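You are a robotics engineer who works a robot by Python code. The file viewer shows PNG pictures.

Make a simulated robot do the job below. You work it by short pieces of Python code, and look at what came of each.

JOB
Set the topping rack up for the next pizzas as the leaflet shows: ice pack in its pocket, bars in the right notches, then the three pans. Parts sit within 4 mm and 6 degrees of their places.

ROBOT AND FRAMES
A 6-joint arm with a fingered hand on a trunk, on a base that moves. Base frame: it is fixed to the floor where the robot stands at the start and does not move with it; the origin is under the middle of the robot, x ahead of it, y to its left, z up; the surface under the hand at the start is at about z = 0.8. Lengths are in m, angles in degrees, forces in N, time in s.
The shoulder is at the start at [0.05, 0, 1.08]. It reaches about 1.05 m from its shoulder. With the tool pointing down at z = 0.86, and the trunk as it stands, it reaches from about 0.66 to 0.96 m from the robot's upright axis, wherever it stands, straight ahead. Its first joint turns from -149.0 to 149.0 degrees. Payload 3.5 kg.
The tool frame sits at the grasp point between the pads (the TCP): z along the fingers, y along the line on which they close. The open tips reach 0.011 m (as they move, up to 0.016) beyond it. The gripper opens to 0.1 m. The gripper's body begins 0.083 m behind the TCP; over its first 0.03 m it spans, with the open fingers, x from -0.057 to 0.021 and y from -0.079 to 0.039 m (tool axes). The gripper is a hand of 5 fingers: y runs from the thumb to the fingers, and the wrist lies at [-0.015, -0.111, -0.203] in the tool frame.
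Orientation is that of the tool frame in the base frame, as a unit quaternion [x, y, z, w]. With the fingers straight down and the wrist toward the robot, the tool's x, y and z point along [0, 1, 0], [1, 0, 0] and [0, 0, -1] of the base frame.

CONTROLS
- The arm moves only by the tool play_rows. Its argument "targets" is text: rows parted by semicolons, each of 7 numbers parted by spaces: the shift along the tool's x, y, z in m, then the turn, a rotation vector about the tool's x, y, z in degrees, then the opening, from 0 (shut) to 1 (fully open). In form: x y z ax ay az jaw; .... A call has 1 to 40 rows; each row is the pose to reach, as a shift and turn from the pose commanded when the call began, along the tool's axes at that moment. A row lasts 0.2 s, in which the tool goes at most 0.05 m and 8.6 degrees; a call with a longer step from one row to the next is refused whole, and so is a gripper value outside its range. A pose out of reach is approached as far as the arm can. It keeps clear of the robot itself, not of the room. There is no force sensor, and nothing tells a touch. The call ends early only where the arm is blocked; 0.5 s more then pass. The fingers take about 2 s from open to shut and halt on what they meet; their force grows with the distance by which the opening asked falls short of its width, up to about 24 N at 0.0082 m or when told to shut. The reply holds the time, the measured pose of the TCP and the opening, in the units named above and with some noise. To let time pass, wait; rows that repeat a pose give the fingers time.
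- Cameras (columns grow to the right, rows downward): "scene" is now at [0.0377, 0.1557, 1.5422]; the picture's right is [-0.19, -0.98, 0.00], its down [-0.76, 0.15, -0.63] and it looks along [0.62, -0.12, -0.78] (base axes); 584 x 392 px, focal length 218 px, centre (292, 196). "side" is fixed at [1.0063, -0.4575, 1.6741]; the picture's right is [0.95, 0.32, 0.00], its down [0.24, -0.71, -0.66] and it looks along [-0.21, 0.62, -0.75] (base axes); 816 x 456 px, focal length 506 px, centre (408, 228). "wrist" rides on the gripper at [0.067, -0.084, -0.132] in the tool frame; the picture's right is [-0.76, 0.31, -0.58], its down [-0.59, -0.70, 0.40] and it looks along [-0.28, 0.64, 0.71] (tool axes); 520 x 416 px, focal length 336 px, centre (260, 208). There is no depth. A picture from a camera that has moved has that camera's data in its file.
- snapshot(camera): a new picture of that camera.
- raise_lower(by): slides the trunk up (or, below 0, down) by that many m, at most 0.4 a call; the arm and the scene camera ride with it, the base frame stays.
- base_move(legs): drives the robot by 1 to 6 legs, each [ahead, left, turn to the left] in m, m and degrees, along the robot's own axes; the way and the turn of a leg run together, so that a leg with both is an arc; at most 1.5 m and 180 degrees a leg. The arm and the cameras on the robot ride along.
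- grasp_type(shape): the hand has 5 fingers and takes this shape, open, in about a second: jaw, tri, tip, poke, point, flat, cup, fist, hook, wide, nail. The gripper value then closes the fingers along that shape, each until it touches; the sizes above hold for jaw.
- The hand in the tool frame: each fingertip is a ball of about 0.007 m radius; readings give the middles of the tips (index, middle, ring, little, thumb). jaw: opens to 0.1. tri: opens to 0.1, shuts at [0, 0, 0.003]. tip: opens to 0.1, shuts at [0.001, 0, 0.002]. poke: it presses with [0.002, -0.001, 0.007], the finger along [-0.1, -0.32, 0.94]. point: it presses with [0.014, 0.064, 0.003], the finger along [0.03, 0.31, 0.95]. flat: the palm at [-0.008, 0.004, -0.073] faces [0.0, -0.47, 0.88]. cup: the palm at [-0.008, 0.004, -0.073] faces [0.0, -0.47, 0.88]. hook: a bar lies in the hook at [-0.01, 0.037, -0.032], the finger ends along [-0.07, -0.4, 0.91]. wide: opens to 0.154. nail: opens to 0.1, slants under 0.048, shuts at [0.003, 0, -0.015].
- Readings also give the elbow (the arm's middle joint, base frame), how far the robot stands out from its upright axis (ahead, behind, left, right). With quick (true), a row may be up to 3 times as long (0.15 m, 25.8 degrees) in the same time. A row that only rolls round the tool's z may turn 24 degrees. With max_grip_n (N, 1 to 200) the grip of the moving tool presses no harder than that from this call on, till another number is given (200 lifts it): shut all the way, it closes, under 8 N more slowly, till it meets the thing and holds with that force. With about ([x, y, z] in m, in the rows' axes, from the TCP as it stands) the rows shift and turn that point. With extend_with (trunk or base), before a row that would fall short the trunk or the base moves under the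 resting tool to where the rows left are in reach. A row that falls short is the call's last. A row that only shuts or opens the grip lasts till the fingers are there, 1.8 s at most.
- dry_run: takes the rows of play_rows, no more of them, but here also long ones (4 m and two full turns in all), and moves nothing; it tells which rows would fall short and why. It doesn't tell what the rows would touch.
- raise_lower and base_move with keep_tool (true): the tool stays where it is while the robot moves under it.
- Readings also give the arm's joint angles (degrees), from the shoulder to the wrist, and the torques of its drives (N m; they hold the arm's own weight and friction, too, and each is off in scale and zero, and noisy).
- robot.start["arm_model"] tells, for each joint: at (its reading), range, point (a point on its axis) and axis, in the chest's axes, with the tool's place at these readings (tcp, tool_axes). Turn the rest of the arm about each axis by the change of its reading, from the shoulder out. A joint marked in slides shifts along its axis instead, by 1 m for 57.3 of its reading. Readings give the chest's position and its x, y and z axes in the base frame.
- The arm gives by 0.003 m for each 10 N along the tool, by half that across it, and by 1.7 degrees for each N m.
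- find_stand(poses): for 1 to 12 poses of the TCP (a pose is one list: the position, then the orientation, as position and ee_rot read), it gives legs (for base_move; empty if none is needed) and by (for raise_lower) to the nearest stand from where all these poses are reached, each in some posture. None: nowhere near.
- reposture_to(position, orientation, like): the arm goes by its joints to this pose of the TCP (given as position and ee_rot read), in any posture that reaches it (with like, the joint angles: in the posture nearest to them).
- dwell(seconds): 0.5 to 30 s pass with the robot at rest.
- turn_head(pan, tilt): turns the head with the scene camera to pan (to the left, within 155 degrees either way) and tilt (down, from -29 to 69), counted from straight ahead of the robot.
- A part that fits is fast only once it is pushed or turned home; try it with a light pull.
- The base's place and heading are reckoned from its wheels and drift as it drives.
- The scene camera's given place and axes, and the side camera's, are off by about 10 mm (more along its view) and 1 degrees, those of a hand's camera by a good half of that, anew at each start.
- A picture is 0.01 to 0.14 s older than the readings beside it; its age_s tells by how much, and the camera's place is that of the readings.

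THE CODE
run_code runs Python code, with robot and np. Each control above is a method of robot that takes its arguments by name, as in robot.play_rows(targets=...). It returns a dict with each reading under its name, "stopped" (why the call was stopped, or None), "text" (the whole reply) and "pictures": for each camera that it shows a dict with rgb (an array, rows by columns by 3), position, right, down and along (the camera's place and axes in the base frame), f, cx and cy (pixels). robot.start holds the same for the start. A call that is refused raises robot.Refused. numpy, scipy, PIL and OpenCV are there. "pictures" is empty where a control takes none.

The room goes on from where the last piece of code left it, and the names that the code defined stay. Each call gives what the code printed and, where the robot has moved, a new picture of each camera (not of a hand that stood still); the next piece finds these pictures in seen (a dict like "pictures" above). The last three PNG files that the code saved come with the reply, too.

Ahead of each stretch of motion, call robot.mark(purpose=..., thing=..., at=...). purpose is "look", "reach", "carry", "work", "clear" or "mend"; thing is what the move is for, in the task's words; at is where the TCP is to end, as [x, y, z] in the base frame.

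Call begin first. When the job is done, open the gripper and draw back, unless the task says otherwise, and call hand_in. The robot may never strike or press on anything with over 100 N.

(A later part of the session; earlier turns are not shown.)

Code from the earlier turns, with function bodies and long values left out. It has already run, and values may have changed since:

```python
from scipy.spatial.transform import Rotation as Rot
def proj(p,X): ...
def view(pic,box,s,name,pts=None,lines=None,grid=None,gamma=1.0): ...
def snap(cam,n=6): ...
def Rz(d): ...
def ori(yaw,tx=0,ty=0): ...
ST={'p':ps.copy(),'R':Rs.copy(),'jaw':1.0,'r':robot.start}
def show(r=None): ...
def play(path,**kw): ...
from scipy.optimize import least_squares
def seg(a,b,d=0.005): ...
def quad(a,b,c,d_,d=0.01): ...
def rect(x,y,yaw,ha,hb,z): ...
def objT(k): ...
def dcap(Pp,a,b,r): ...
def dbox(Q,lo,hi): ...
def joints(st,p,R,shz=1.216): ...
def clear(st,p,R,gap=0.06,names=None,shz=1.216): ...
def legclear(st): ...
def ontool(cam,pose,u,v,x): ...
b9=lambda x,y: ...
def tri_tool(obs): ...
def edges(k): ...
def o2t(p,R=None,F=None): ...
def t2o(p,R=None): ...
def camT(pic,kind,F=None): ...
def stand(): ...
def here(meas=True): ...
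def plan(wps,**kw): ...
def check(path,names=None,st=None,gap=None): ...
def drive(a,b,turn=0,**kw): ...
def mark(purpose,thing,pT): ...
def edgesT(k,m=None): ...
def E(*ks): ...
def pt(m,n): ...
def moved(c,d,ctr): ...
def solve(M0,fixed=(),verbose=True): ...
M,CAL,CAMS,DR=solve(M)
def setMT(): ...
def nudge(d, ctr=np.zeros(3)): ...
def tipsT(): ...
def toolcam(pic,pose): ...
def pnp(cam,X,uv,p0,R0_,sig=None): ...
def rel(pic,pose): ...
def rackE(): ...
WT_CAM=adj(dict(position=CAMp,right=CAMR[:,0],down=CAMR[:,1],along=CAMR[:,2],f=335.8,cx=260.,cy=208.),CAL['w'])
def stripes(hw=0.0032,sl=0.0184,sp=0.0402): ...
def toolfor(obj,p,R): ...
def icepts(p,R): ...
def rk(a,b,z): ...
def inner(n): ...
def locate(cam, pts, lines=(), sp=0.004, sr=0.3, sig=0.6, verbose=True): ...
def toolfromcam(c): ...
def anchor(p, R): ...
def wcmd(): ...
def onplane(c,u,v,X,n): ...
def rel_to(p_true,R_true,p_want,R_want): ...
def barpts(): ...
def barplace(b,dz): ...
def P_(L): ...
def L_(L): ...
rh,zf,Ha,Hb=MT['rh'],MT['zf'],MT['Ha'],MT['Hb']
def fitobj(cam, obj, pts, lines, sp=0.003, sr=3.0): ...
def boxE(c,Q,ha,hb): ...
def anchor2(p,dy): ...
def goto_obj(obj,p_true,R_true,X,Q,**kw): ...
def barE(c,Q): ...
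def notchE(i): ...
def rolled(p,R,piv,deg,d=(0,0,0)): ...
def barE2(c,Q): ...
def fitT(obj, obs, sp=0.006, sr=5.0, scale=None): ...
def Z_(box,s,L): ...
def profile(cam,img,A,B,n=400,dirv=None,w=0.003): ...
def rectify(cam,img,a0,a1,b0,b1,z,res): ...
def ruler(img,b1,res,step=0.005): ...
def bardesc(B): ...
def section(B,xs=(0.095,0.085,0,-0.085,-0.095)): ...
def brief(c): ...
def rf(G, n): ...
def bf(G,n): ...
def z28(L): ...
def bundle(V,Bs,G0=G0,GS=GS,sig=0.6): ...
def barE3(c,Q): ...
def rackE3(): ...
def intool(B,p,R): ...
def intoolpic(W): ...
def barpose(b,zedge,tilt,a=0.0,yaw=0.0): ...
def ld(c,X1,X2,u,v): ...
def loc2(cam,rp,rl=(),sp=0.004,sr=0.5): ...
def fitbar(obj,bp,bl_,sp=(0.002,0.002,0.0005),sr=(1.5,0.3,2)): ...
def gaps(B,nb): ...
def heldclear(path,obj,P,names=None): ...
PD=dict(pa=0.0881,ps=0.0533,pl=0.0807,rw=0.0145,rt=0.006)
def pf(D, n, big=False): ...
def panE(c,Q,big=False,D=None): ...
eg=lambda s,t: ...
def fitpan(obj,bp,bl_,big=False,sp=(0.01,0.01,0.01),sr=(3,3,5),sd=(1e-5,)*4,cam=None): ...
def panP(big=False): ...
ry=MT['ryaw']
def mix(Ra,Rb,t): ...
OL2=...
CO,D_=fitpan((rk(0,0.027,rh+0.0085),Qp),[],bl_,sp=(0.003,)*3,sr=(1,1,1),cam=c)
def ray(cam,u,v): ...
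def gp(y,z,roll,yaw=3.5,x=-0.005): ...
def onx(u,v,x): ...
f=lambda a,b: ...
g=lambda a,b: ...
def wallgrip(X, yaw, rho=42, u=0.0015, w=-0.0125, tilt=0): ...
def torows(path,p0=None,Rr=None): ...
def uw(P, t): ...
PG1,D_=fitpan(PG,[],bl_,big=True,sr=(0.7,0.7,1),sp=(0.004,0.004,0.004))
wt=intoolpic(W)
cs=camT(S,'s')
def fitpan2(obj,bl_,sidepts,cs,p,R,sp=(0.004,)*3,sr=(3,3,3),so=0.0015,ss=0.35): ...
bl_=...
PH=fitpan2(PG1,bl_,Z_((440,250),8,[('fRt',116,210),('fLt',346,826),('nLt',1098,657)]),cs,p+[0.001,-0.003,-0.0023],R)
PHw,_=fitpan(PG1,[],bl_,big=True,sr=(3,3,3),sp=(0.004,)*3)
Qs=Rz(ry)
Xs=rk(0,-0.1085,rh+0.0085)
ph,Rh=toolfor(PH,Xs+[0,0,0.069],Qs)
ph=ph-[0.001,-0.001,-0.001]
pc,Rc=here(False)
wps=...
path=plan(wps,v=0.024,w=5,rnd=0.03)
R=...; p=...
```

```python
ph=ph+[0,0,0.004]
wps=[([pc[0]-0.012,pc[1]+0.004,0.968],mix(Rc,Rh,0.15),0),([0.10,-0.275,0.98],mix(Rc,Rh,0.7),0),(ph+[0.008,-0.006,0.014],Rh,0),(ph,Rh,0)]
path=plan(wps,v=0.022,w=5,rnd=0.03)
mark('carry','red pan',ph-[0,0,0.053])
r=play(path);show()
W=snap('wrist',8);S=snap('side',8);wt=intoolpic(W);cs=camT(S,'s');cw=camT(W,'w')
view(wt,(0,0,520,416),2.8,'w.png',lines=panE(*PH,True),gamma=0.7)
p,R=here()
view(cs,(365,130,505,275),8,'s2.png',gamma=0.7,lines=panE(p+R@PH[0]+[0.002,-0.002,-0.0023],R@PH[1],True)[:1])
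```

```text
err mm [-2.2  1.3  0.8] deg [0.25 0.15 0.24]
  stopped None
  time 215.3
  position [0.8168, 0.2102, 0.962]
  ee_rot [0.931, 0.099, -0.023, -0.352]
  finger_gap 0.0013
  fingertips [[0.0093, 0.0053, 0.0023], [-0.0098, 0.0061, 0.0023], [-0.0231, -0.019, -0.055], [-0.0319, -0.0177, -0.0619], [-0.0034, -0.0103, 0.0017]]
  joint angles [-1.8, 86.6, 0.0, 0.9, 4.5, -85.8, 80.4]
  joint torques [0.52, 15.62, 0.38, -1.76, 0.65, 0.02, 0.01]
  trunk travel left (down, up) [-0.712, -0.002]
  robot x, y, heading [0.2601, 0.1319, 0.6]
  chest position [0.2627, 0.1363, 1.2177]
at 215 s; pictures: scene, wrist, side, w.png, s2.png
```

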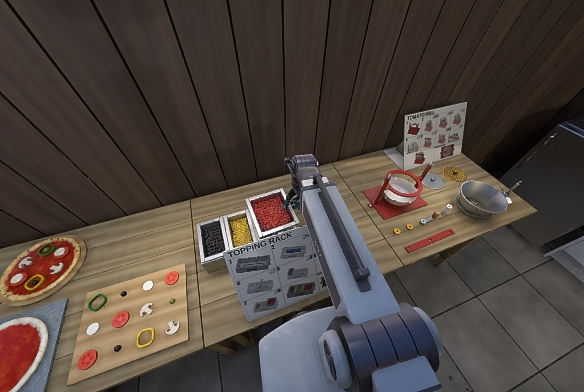

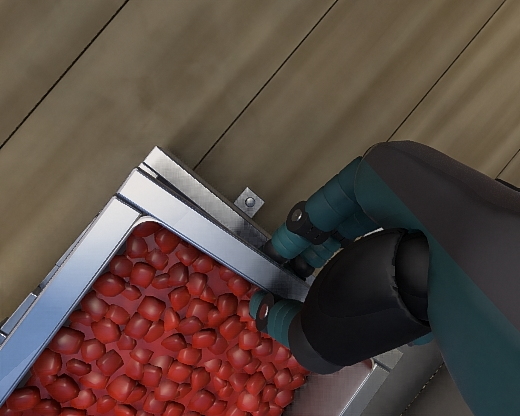

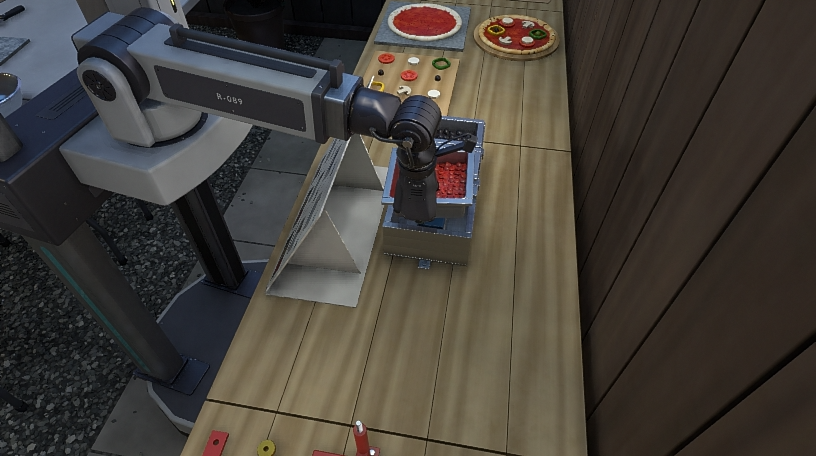

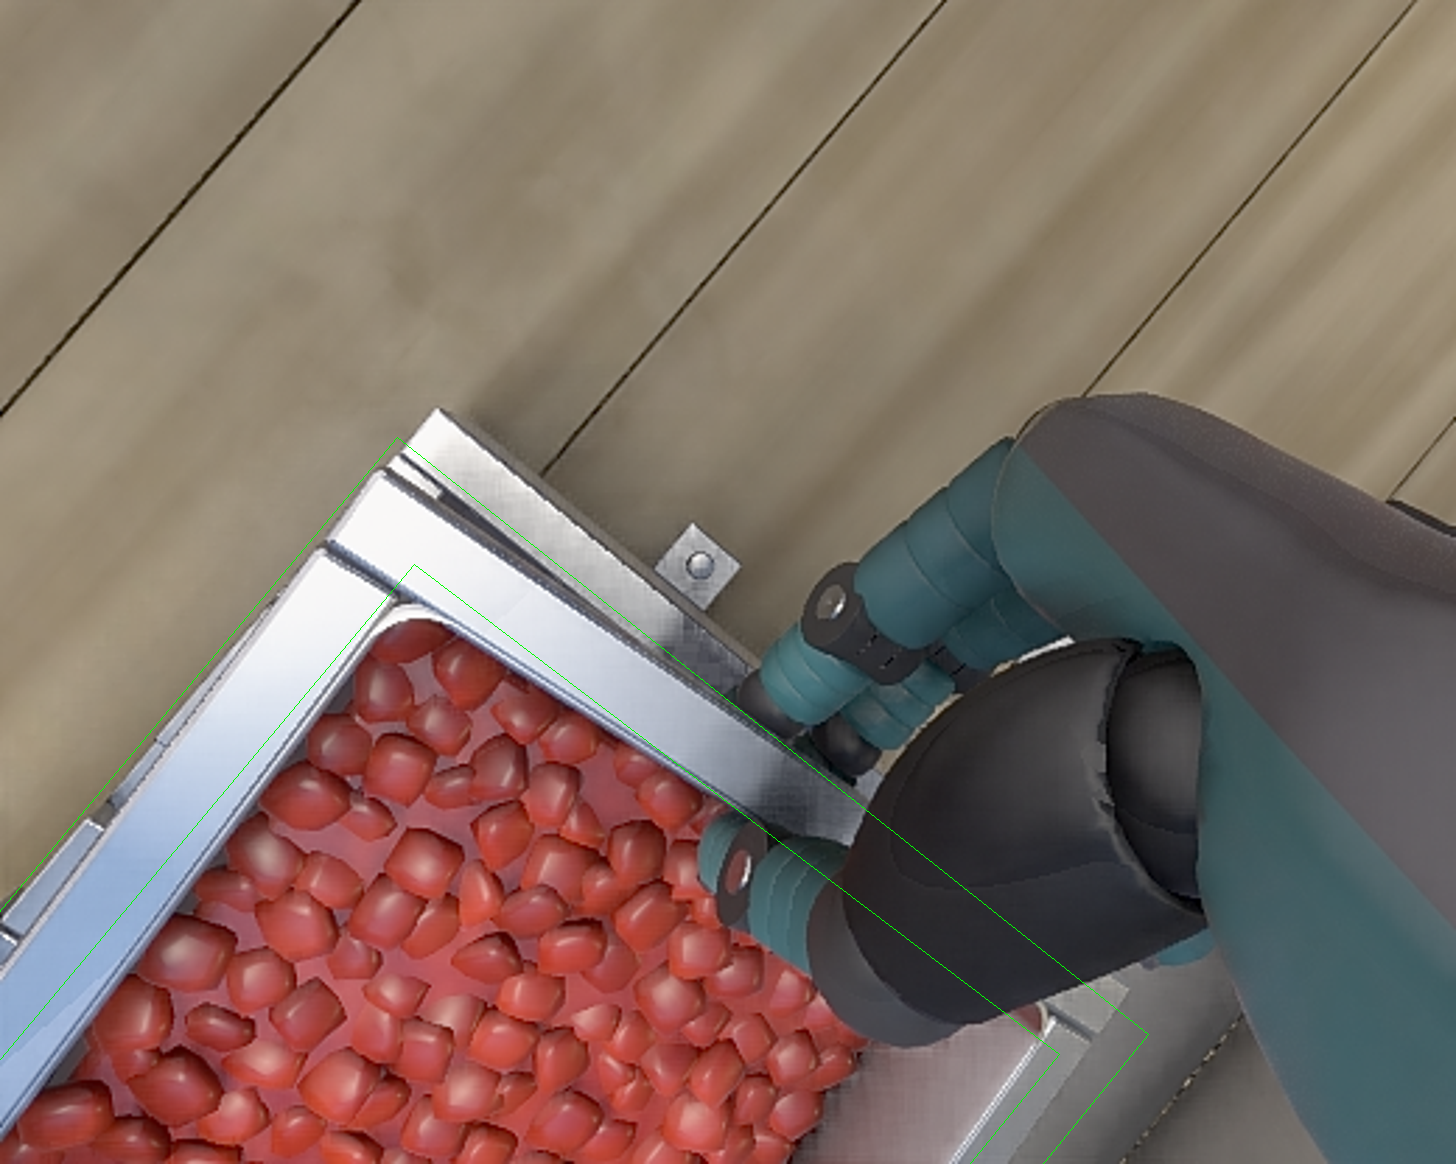

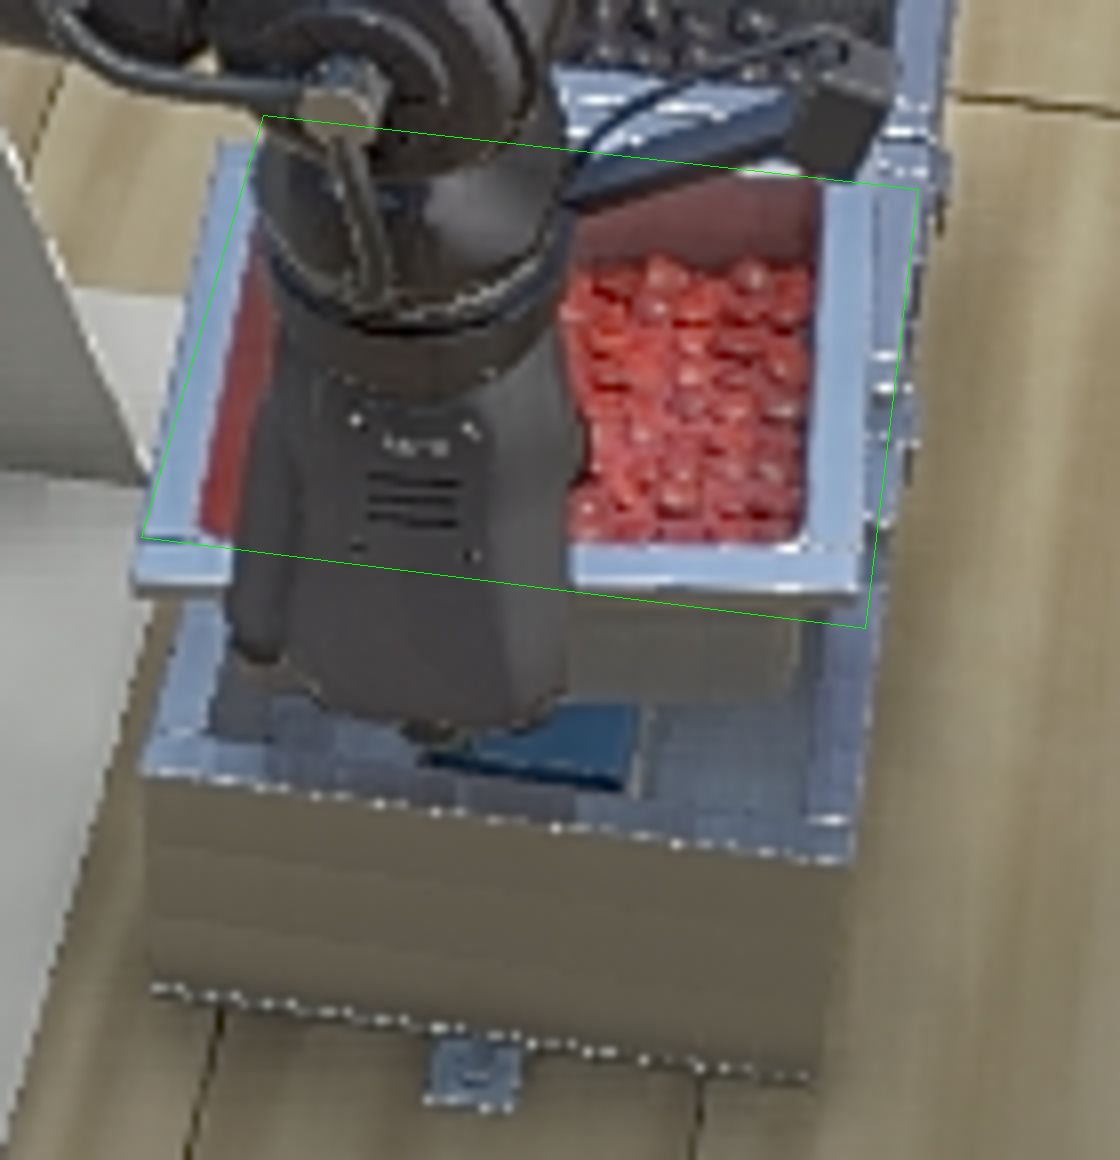

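```python
view(wt,(100,135,320,315),6,'a.png',gamma=0.7)
view(wt,(320,330,420,416),10,'b.png',gamma=0.55)
view(wt,(0,240,110,416),6.5,'c.png',gamma=0.7)
```

```text
at 215 s; pictures: a.png, b.png, c.png
```

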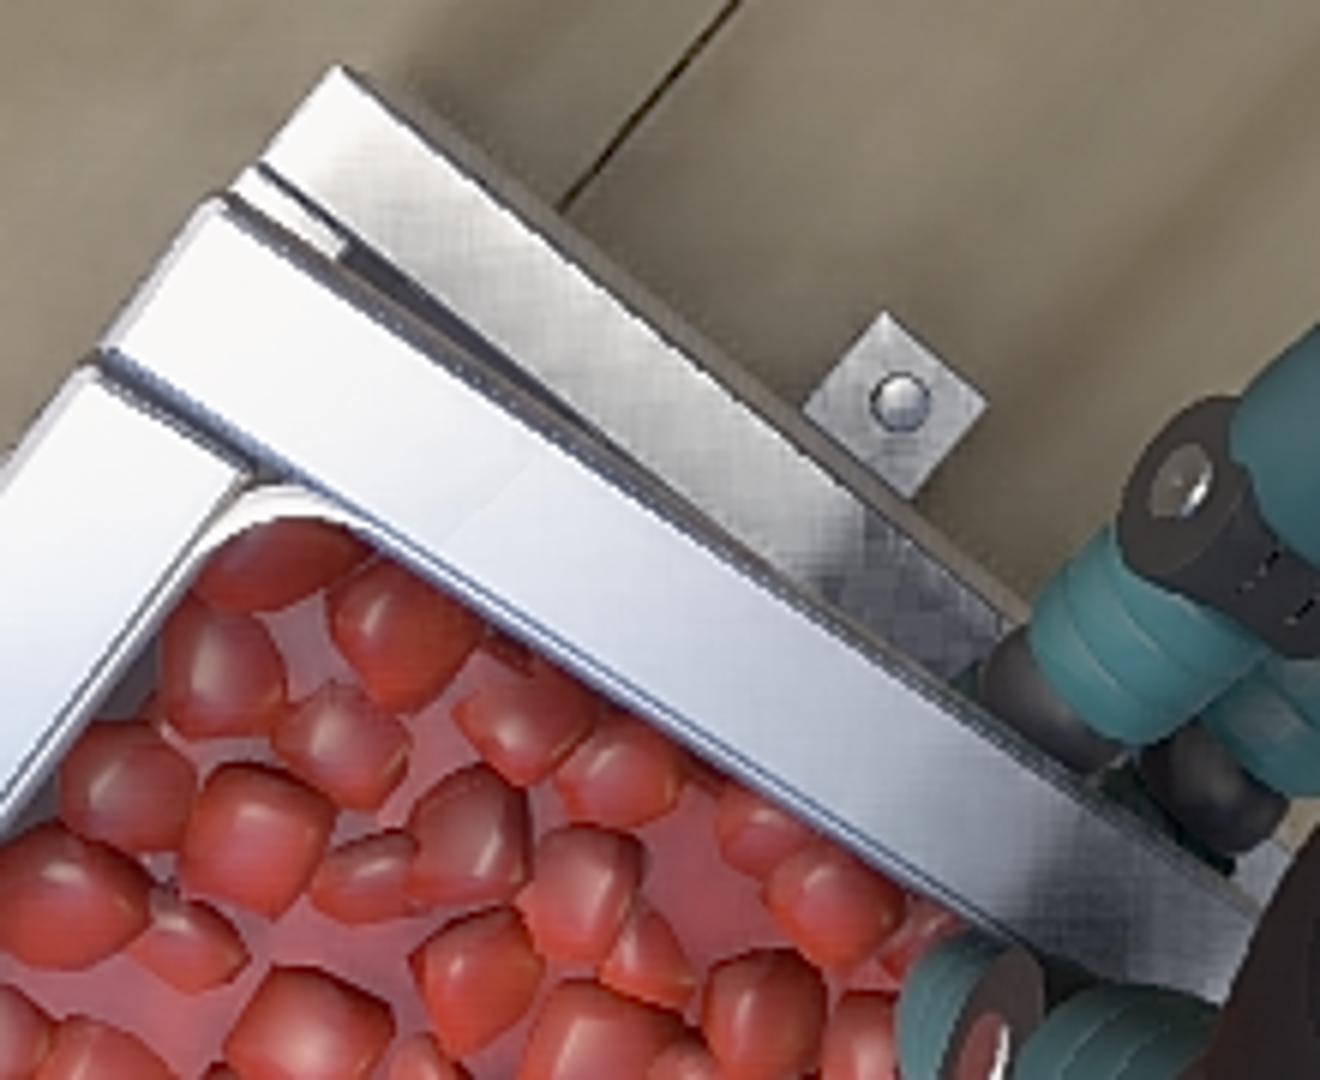

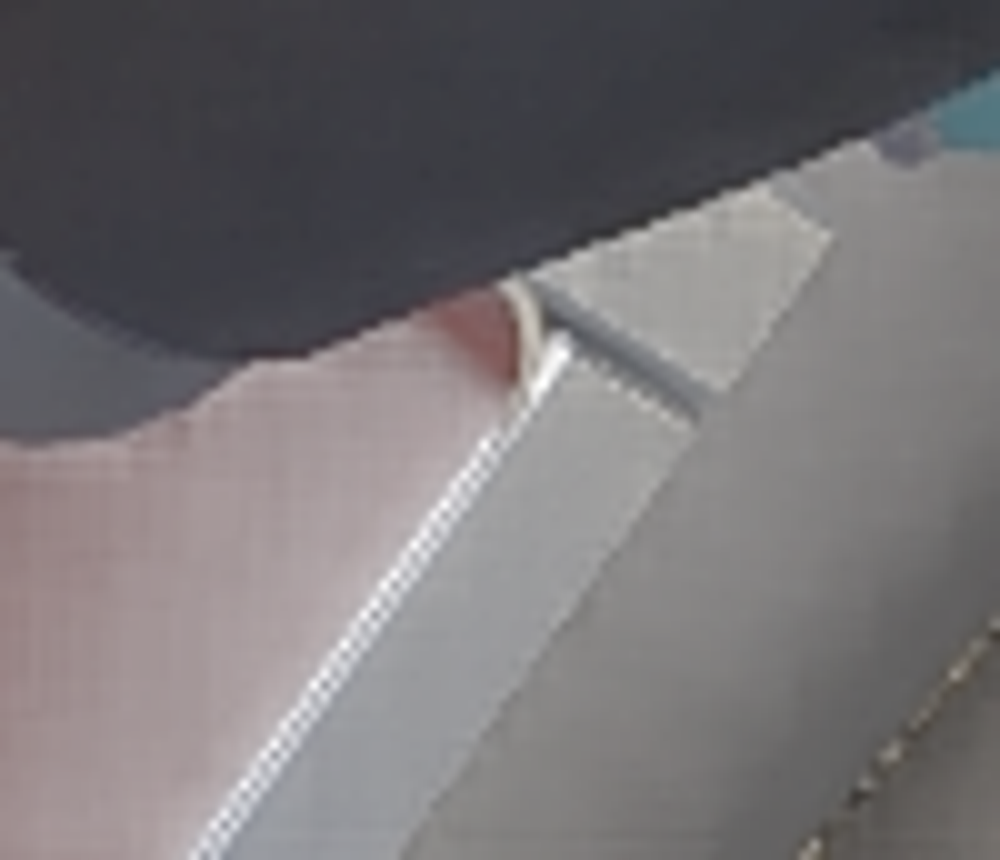

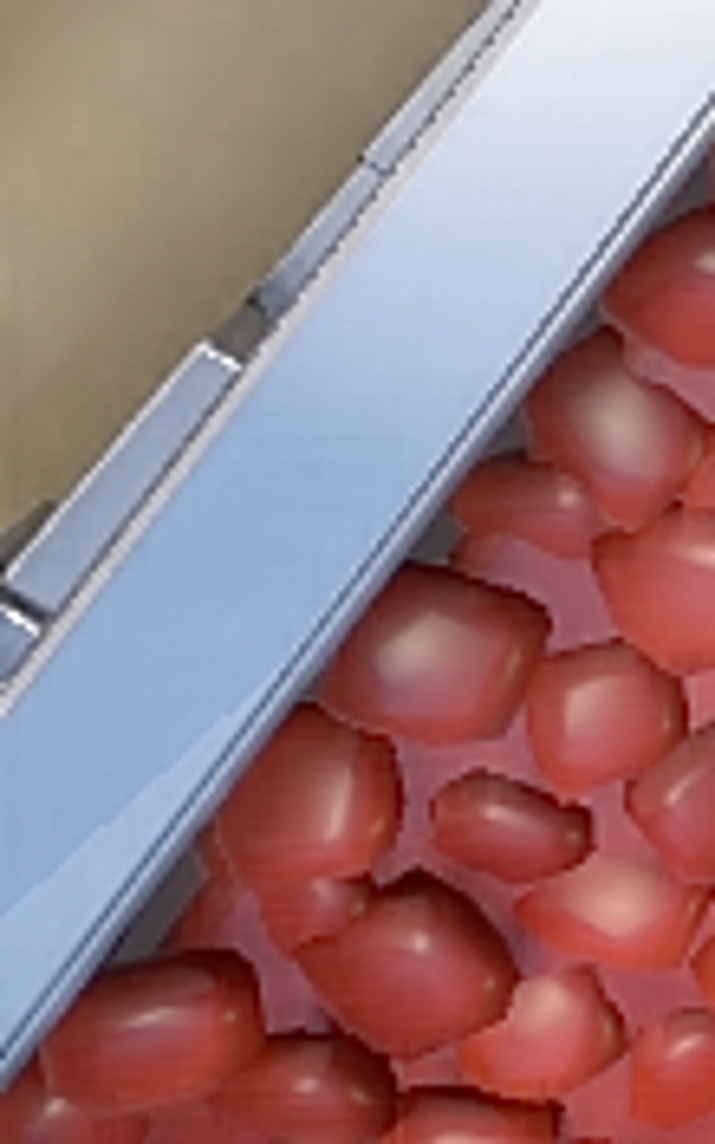

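```python
view(cs,(372,135,492,245),11,'s2.png',gamma=0.8)
C=snap('scene',10);view(C,(190,170,320,275),10,'c.png',gamma=0.9)
print(CAL.keys())
```

```text
dict_keys(['w', 's', 'c'])
at 215 s; pictures: s2.png, c.png
```

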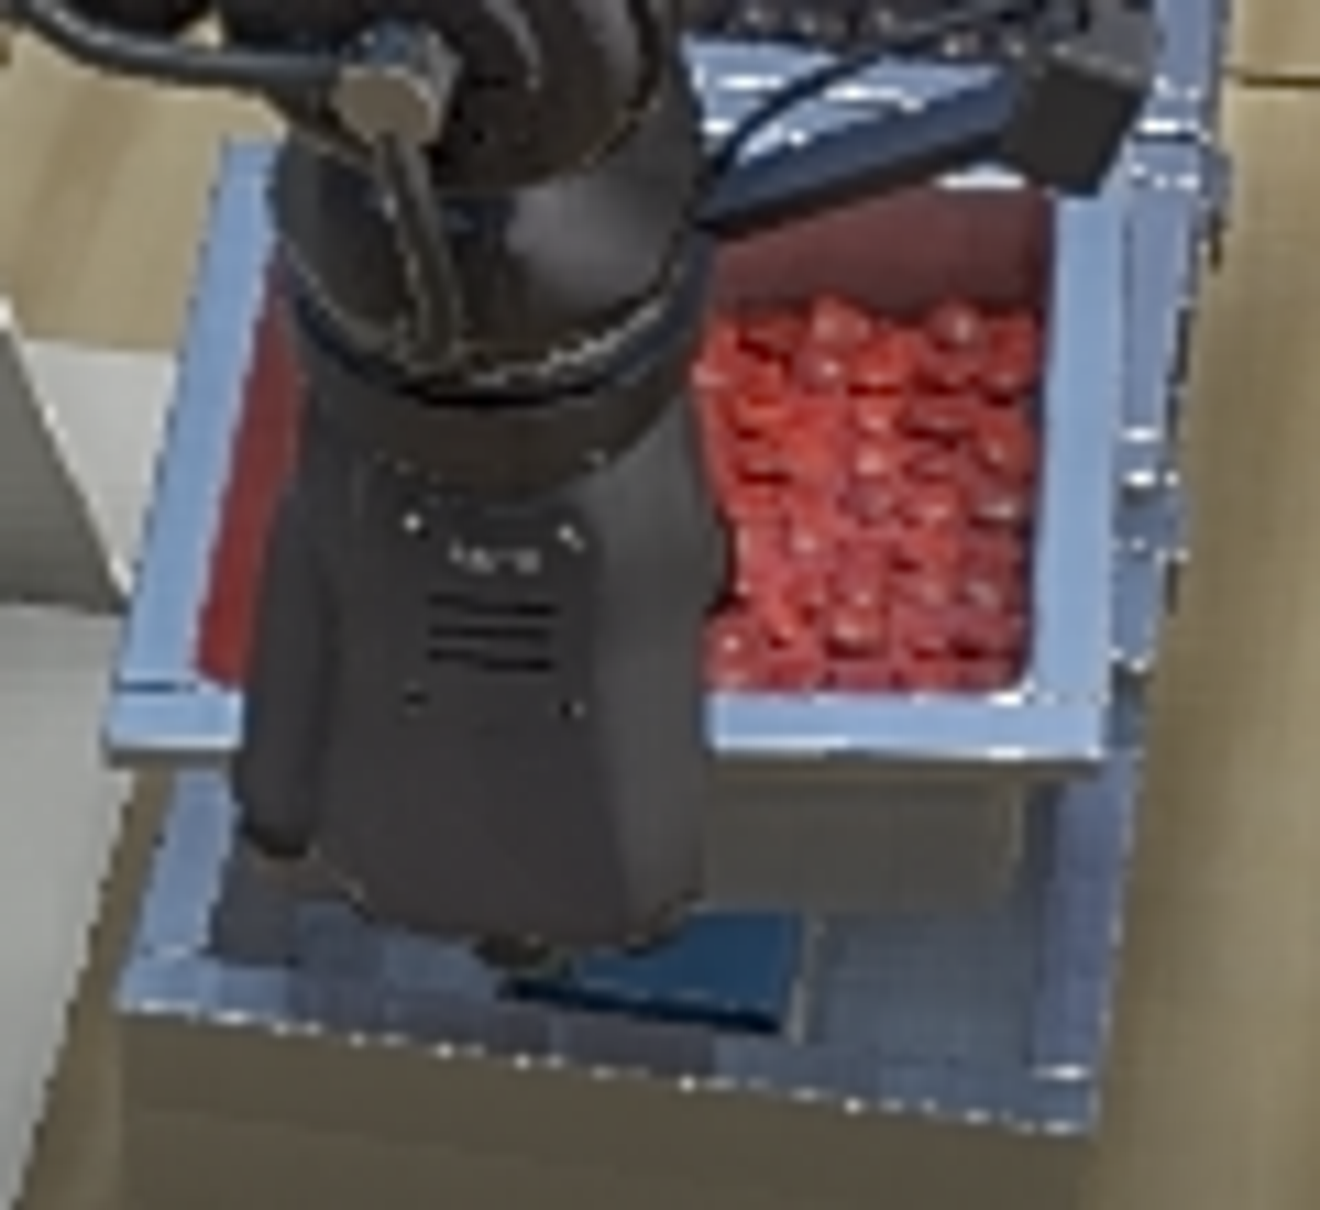

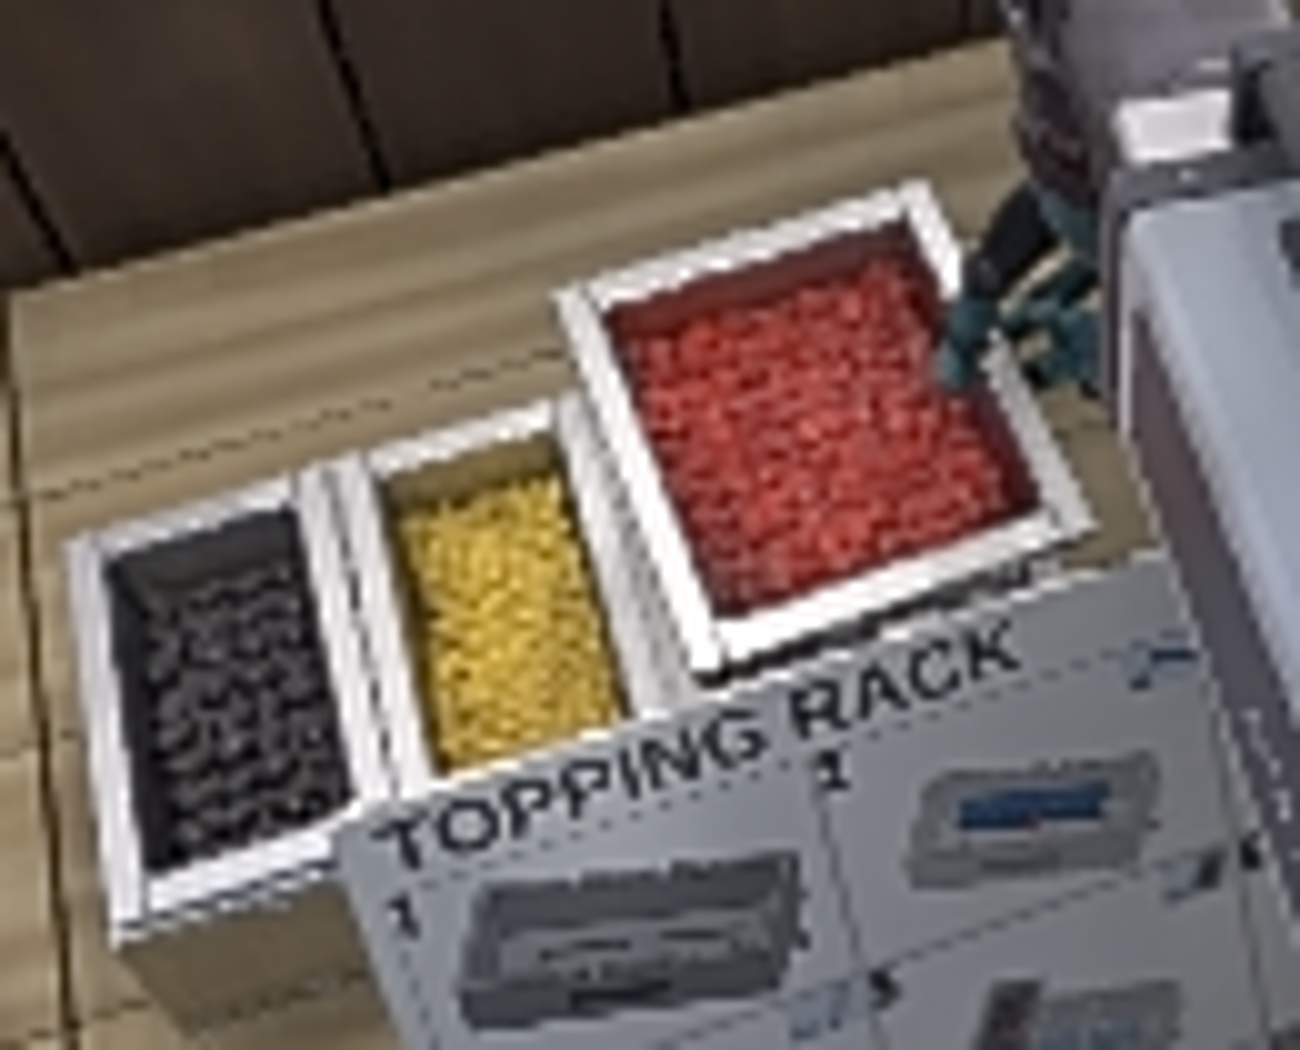

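```python
A=(100,135)
rp=Z_(A,6,[('CoFR',340,61),('CiFR',352,241)])+Z_((0,240),6.5,[('f7o',358,157),('f6o',203,341)])
rl=Z_(A,6,[('CoFR','CoNR',1000,613),('CiFR','CiNR',600,432)])+Z_((0,240),6.5,[('CoFR','CoFL',8,572)])
c,pt_,Rt_=loc2(cw,rp,rl,sr=0.3)
bl_=Z_(A,6,[(*eg('n','t'),203,198),(*eg('n','t'),2,462),(*eg('L','t'),240,205),(*eg('L','t'),700,533),(*eg('L','t'),1255,918)])+\
 Z_((320,330),10,[(*eg('L','t'),782,185),(*eg('L','t'),832,226),(*eg('f','t'),832,240),(*eg('f','t'),402,857)])+Z_((0,240),6.5,[(*eg('n','t'),522,0),(*eg('n','t'),2,690)])
sp_=Z_((372,135),11,[('fRt',226,141),('fLt',103,751),('nLt',1106,760)])
PH2=fitpan2(PH,bl_,sp_,cs,pt_,Rt_,sp=(0.02,)*3,sr=(8,8,8),so=0.0007)
PHw,_=fitpan(PH,[],bl_,big=True,sr=(8,8,8),sp=(0.02,)*3);print(np.degrees(Rot.from_matrix(Rt_@PHw[1]).as_euler('ZYX')))
print('tcp',uw(PH2,[0,0,0]),[uw(PH2,t) for t in ST['r']['fingertips']])
cc=camT(C,'c');PW=(pt_+Rt_@PH2[0],Rt_@PH2[1])
view(cc,(190,170,320,275),10,'c.png',gamma=0.9,lines=panE(*PW,True)[:1]+panE(*OL2)[:1]+panE(CO[0],Rz(-0.9))[:1])
view(cs,(372,135,492,245),11,'s2.png',gamma=0.8,lines=panE(*PW,True)+rackE3()[:2])
```

```text
shift mm [ 0.9 -1.3 -2.6] turn [-0.05 -0.02  0.02] rms 0.34 sd [1.2 1.1 1. ]
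[-0.6  0.3  0.6 -0.2  0.2 -0.1 -0.1  0.   0.4 -0.4 -0.2]
tool [-0.0022 -0.1773  0.96  ] cmd [-0.0005 -0.1761  0.9612] [0.12 0.09 0.34]
moved [-5.  -1.2 -1.5] [ 1.89  2.73 -6.21] off [ 0.3 -0.5 -0.4] sd [0.1 0.6 0.8] [0.38 0.38 0.27] [-0.5 -1.  -2.   0.8  1.2 -0.4  0.6 -0.1  0.4  0.7  0.7  0.3 -0.3  0.3 -1.  -0.9  0.3]
world [-0.0083 -0.1092  0.9761] [ 3.0999 -6.0236  2.0185]
moved [-4.6  1.8  2.9] [ 1.99 -0.27 -3.93] sd [0.4 1.8 2.7] [0.61 1.88 1.41] {'pa': np.float64(88.1), 'ps': 53.2, 'pl': np.float64(80.5), 'rw': np.float64(13.5), 'rt': np.float64(6.7)} [ 0.1 -0.4 -0.6  0.6  0.5 -0.5 -0.  -0.   0.   0.4 -0.1]
[ 3.4143 -2.2663  2.0483]
tcp [  0.9   2.4 -14.3] [array([  9.8,   5.2, -20.1]), array([ -9.3,   5.5, -19.2]), array([-18.1,  22. ,  42. ]), array([-26.6,  27.2,  47.2]), array([-1.9, -6.7, -8.9])]
at 215 s; pictures: c.png, s2.png
```

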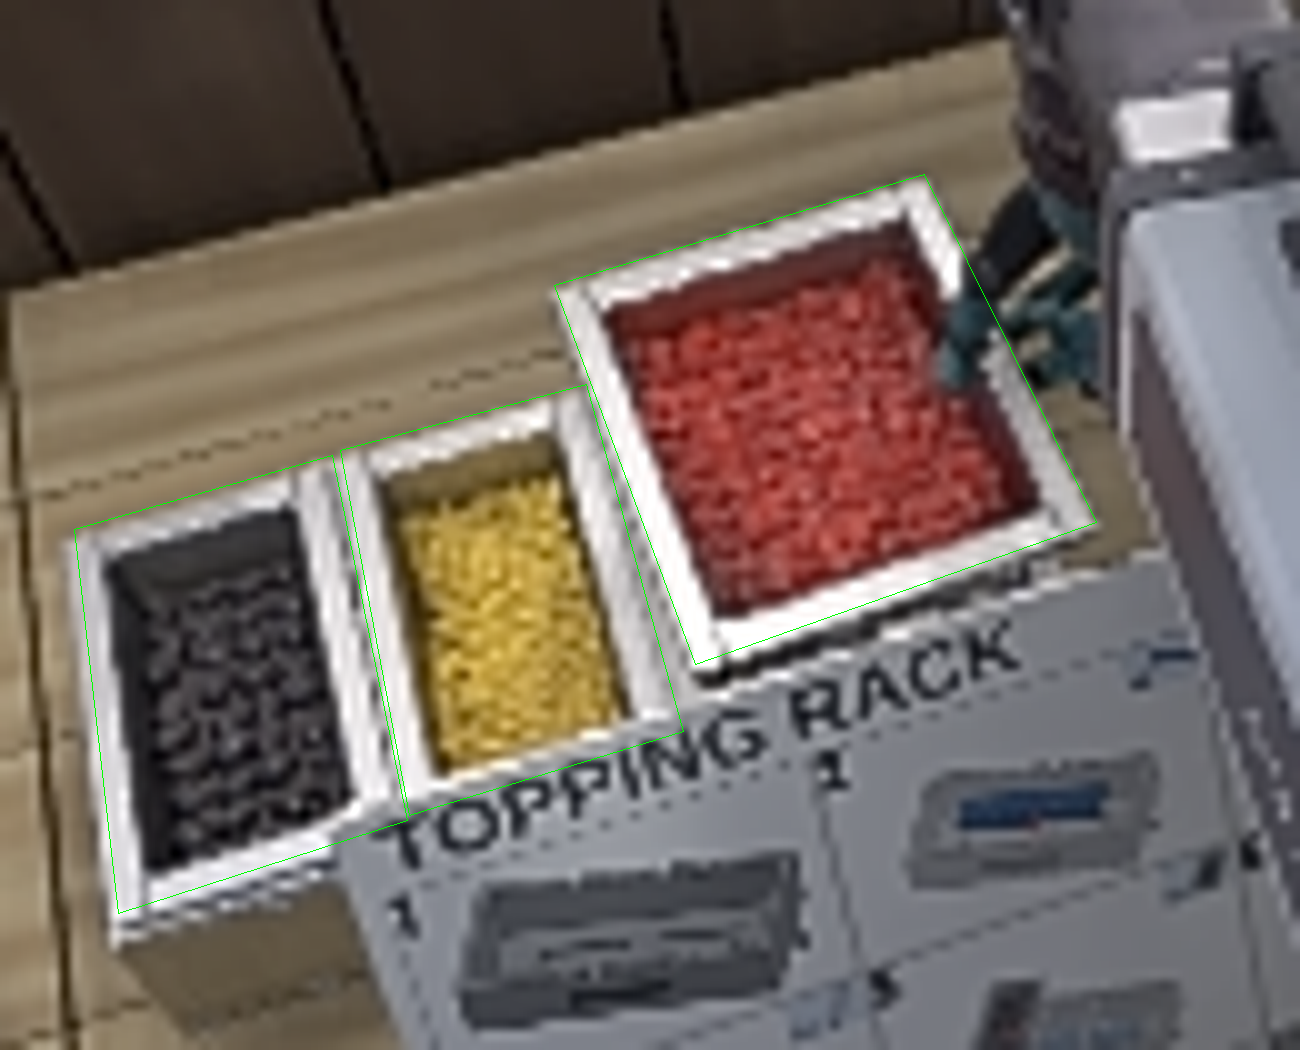

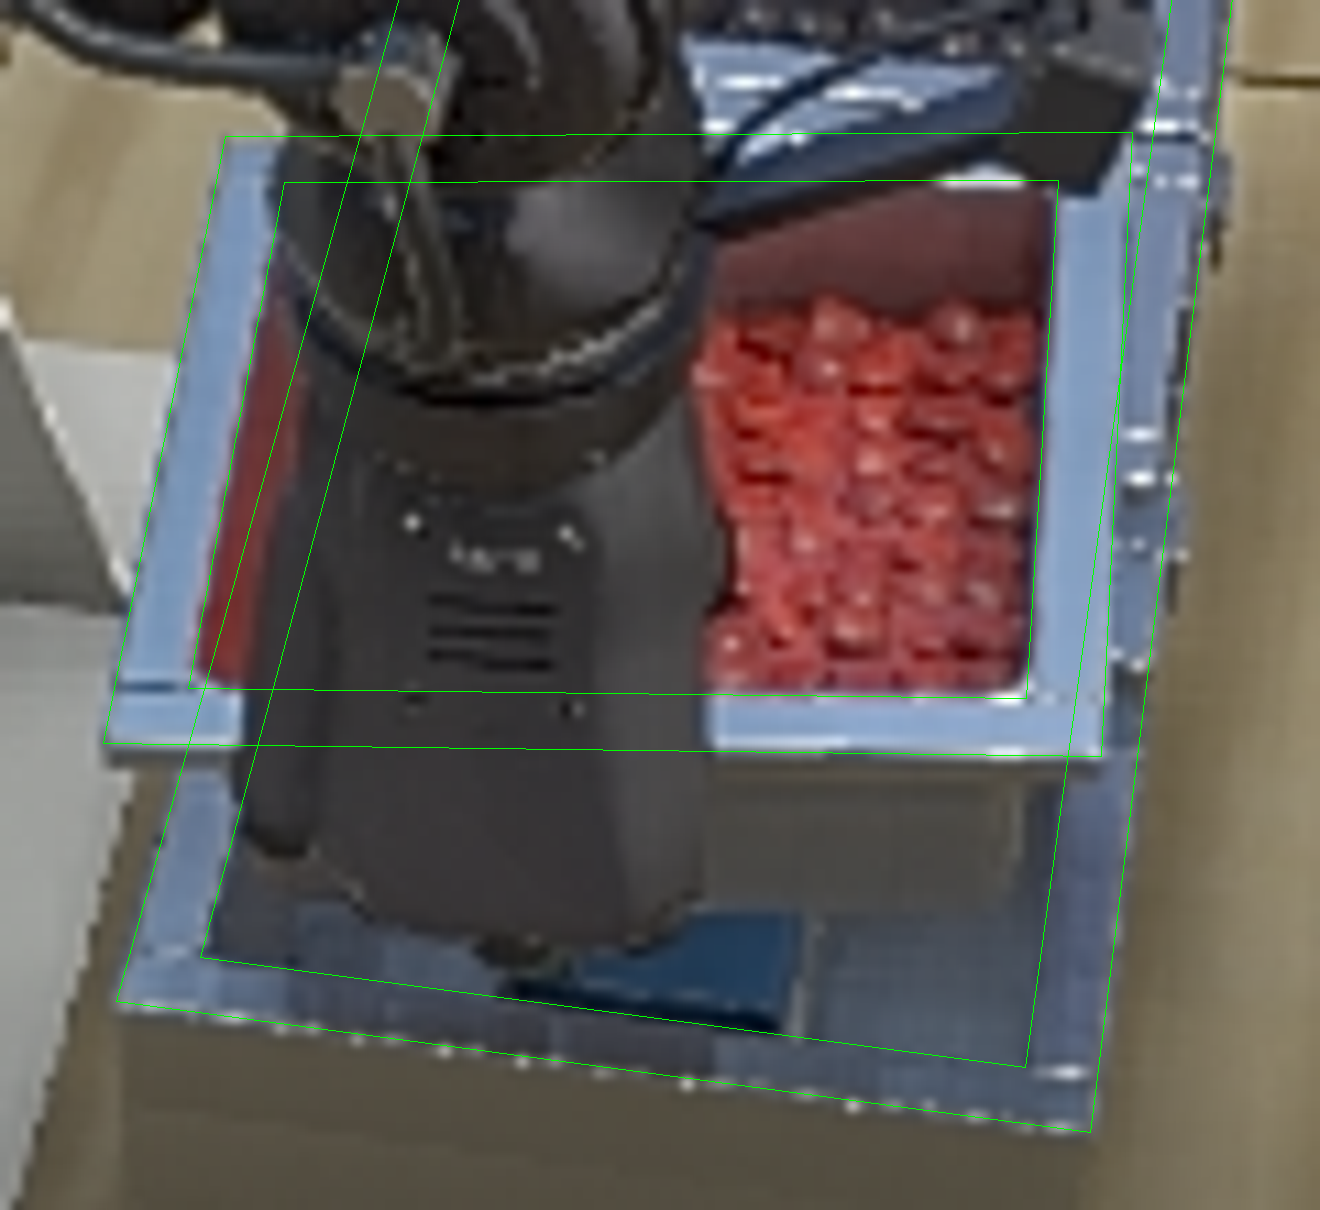

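```python
pt_=pt_+[0.0003,-0.0005,-0.0004]
Xd=rk(0,-0.1085,rh+0.068)
pe,Re=goto_obj(PH2,pt_,Rt_,Xd,Qs);print(pe)
path=plan([(pe,Re,0)],v=0.006,w=2.5)
check(path,names=['leaf','rack'],gap=0.01)
mark('carry','red pan',pe-[0,0,0.04])
r=play(path);show()
def looks():
    global W,S,wt,cs,cw
    W=snap('wrist',8);S=snap('side',8);wt=intoolpic(W);cs=camT(S,'s');cw=camT(W,'w')
looks()
view(wt,(0,110,440,416),3.3,'w.png',lines=panE(*PH2,True)[:1],gamma=0.7)
view(cs,(372,135,492,245),11,'s2.png',gamma=0.8)
```

```text
[ 0.0018 -0.1758  0.9486]
rows 5 L 0.502 0.521 j6 86 90 j7 82 86 {'rack': (37, 'fing', 4)}
err mm [-2.3 -0.2  1. ] deg [-0.02  0.05  0.26]
  stopped None
  time 216.6
  position [0.8189, 0.2094, 0.9496]
  ee_rot [0.941, 0.055, -0.06, -0.329]
  finger_gap 0.0056
  fingertips [[0.0029, 0.0064, 0.0026], [-0.0087, 0.0059, 0.0028], [-0.0231, -0.019, -0.055], [-0.0319, -0.0177, -0.0619], [-0.0004, -0.0105, 0.0021]]
  joint angles [-3.1, 85.7, 0.0, 2.2, 1.7, -90.3, 85.4]
  joint torques [0.92, 16.13, 0.35, -1.87, 0.53, 0.02, 0.04]
  trunk travel left (down, up) [-0.712, -0.002]
  robot x, y, heading [0.2601, 0.1319, 0.6]
  chest position [0.2628, 0.1363, 1.2177]
at 217 s; pictures: scene, wrist, side, w.png, s2.png
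```

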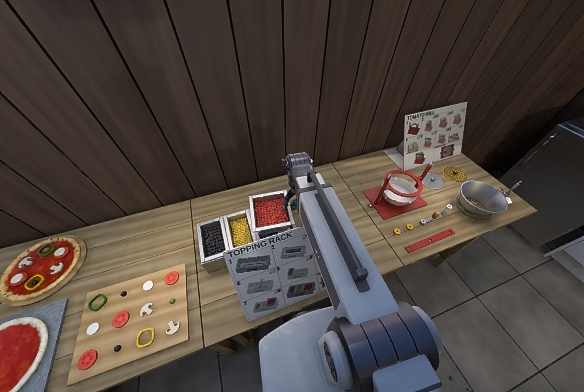

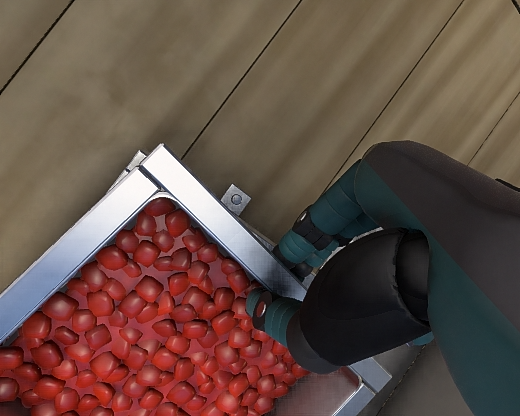

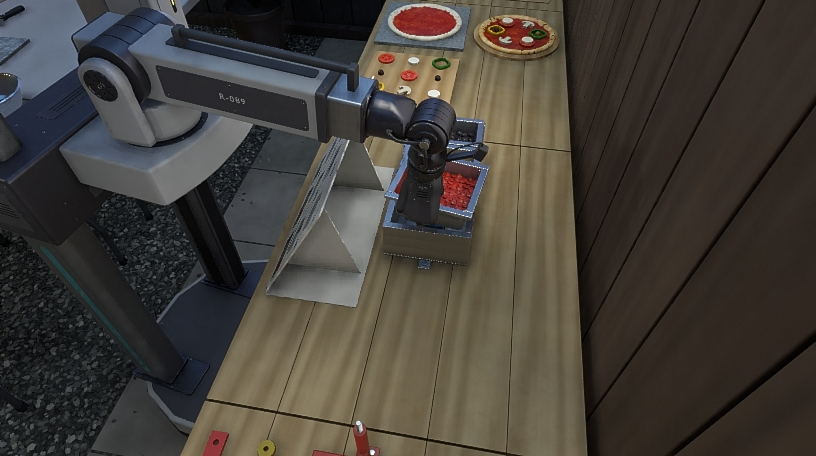

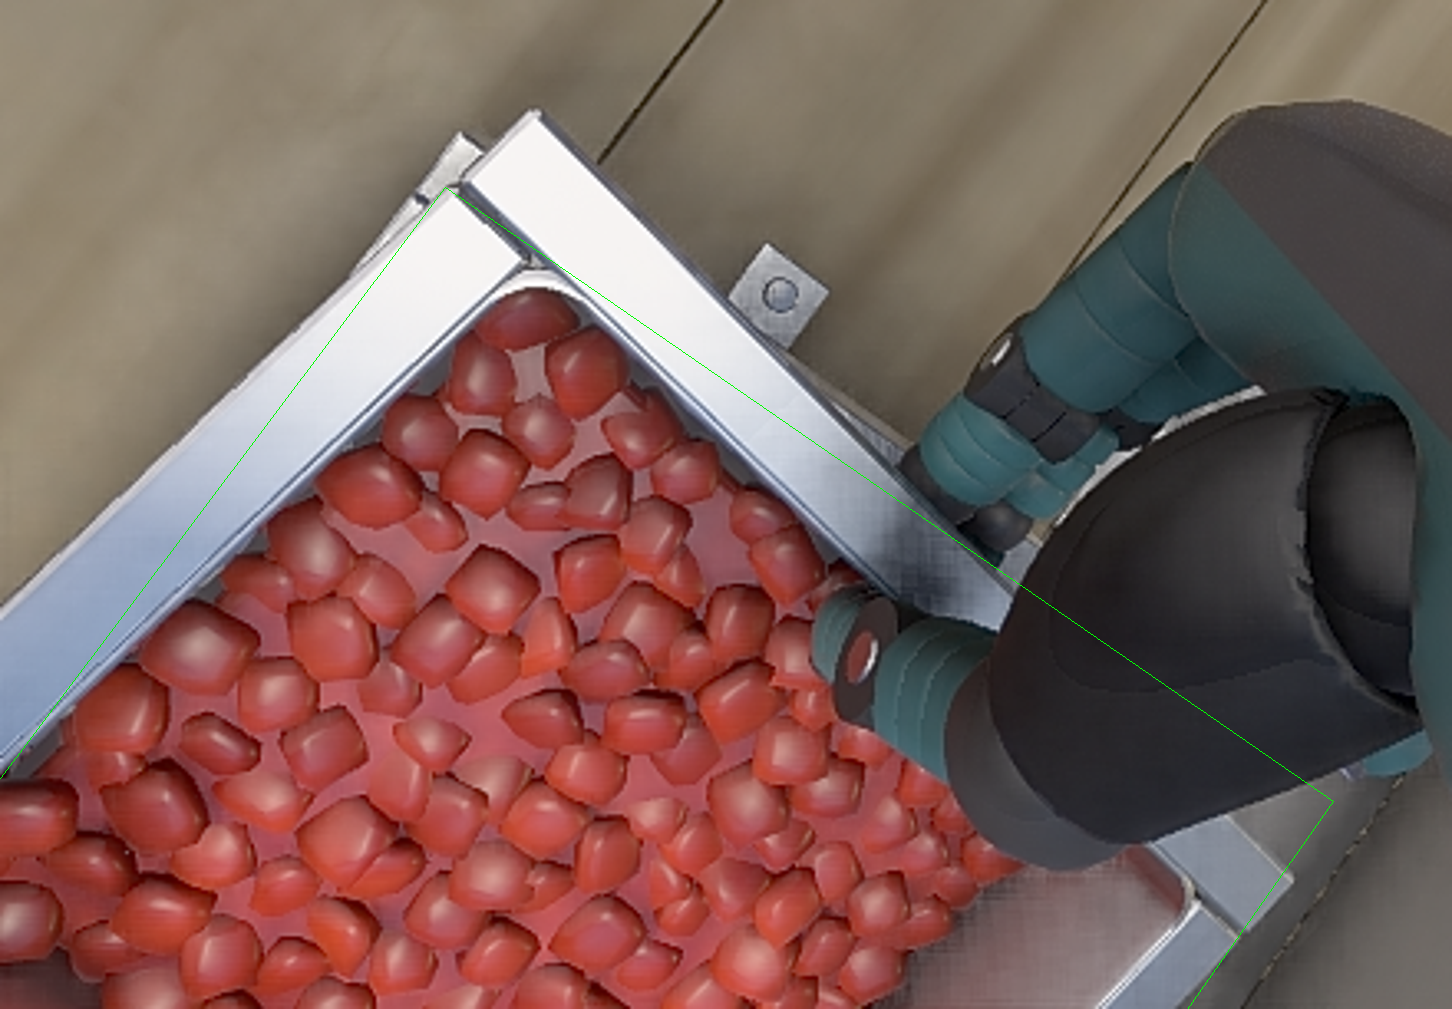

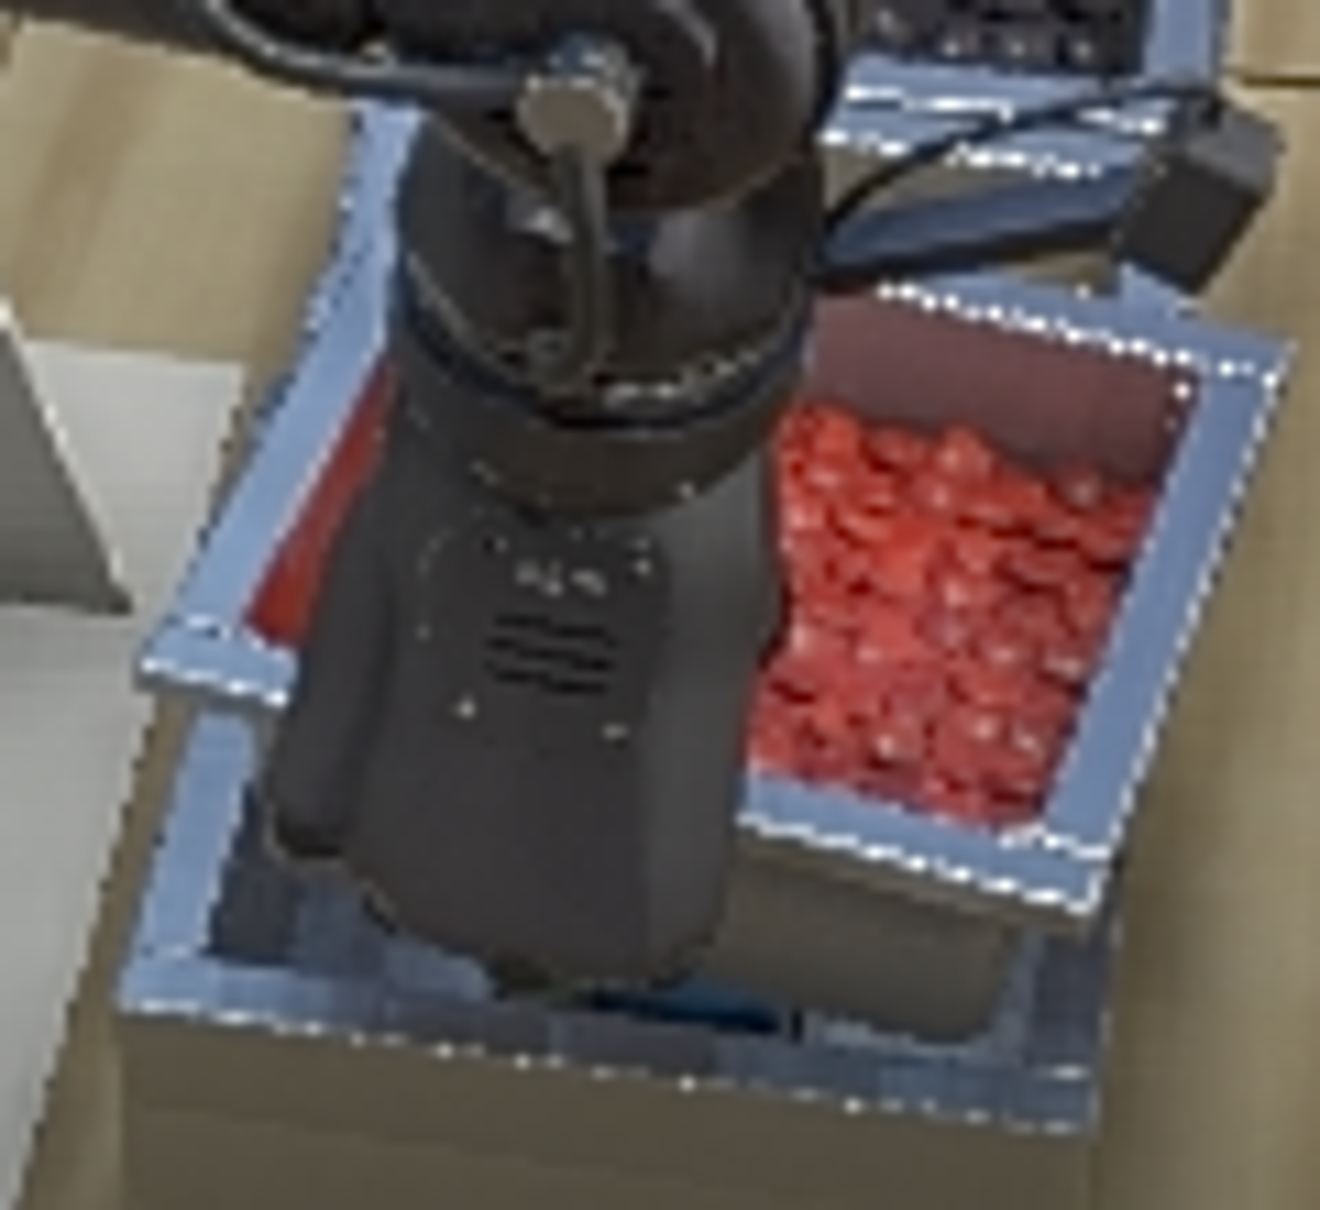

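```python
print(PD)
looks()
```

```text
{'pa': 0.0881, 'ps': 0.0532, 'pl': 0.0805, 'rw': 0.0135, 'rt': 0.0067}
at 217 s; pictures: none, as the robot has not moved
```

```python
print(robot.dwell.__doc__ if hasattr(robot.dwell,'__doc__') else '')
print(here(), here(False))
view(W,(0,0,520,416),2.6,'w0.png',grid=20)
view(S,(372,135,492,245),10,'s0.png',grid=10)
SC=snap('scene',8)
view(SC,(190,170,320,275),10,'c0.png',grid=10)
```

```text
None
(array([-0.0006, -0.1756,  0.9496]), array([[ 0.9969, -0.0612, -0.0492],
       [-0.0167, -0.7778,  0.6283],
       [-0.0767, -0.6256, -0.7764]])) (array([ 0.0018, -0.1758,  0.9486]), array([[ 0.9969, -0.0642, -0.0457],
       [-0.0212, -0.7774,  0.6286],
       [-0.0759, -0.6257, -0.7764]]))
at 217 s; pictures: w0.png, s0.png, c0.png
```

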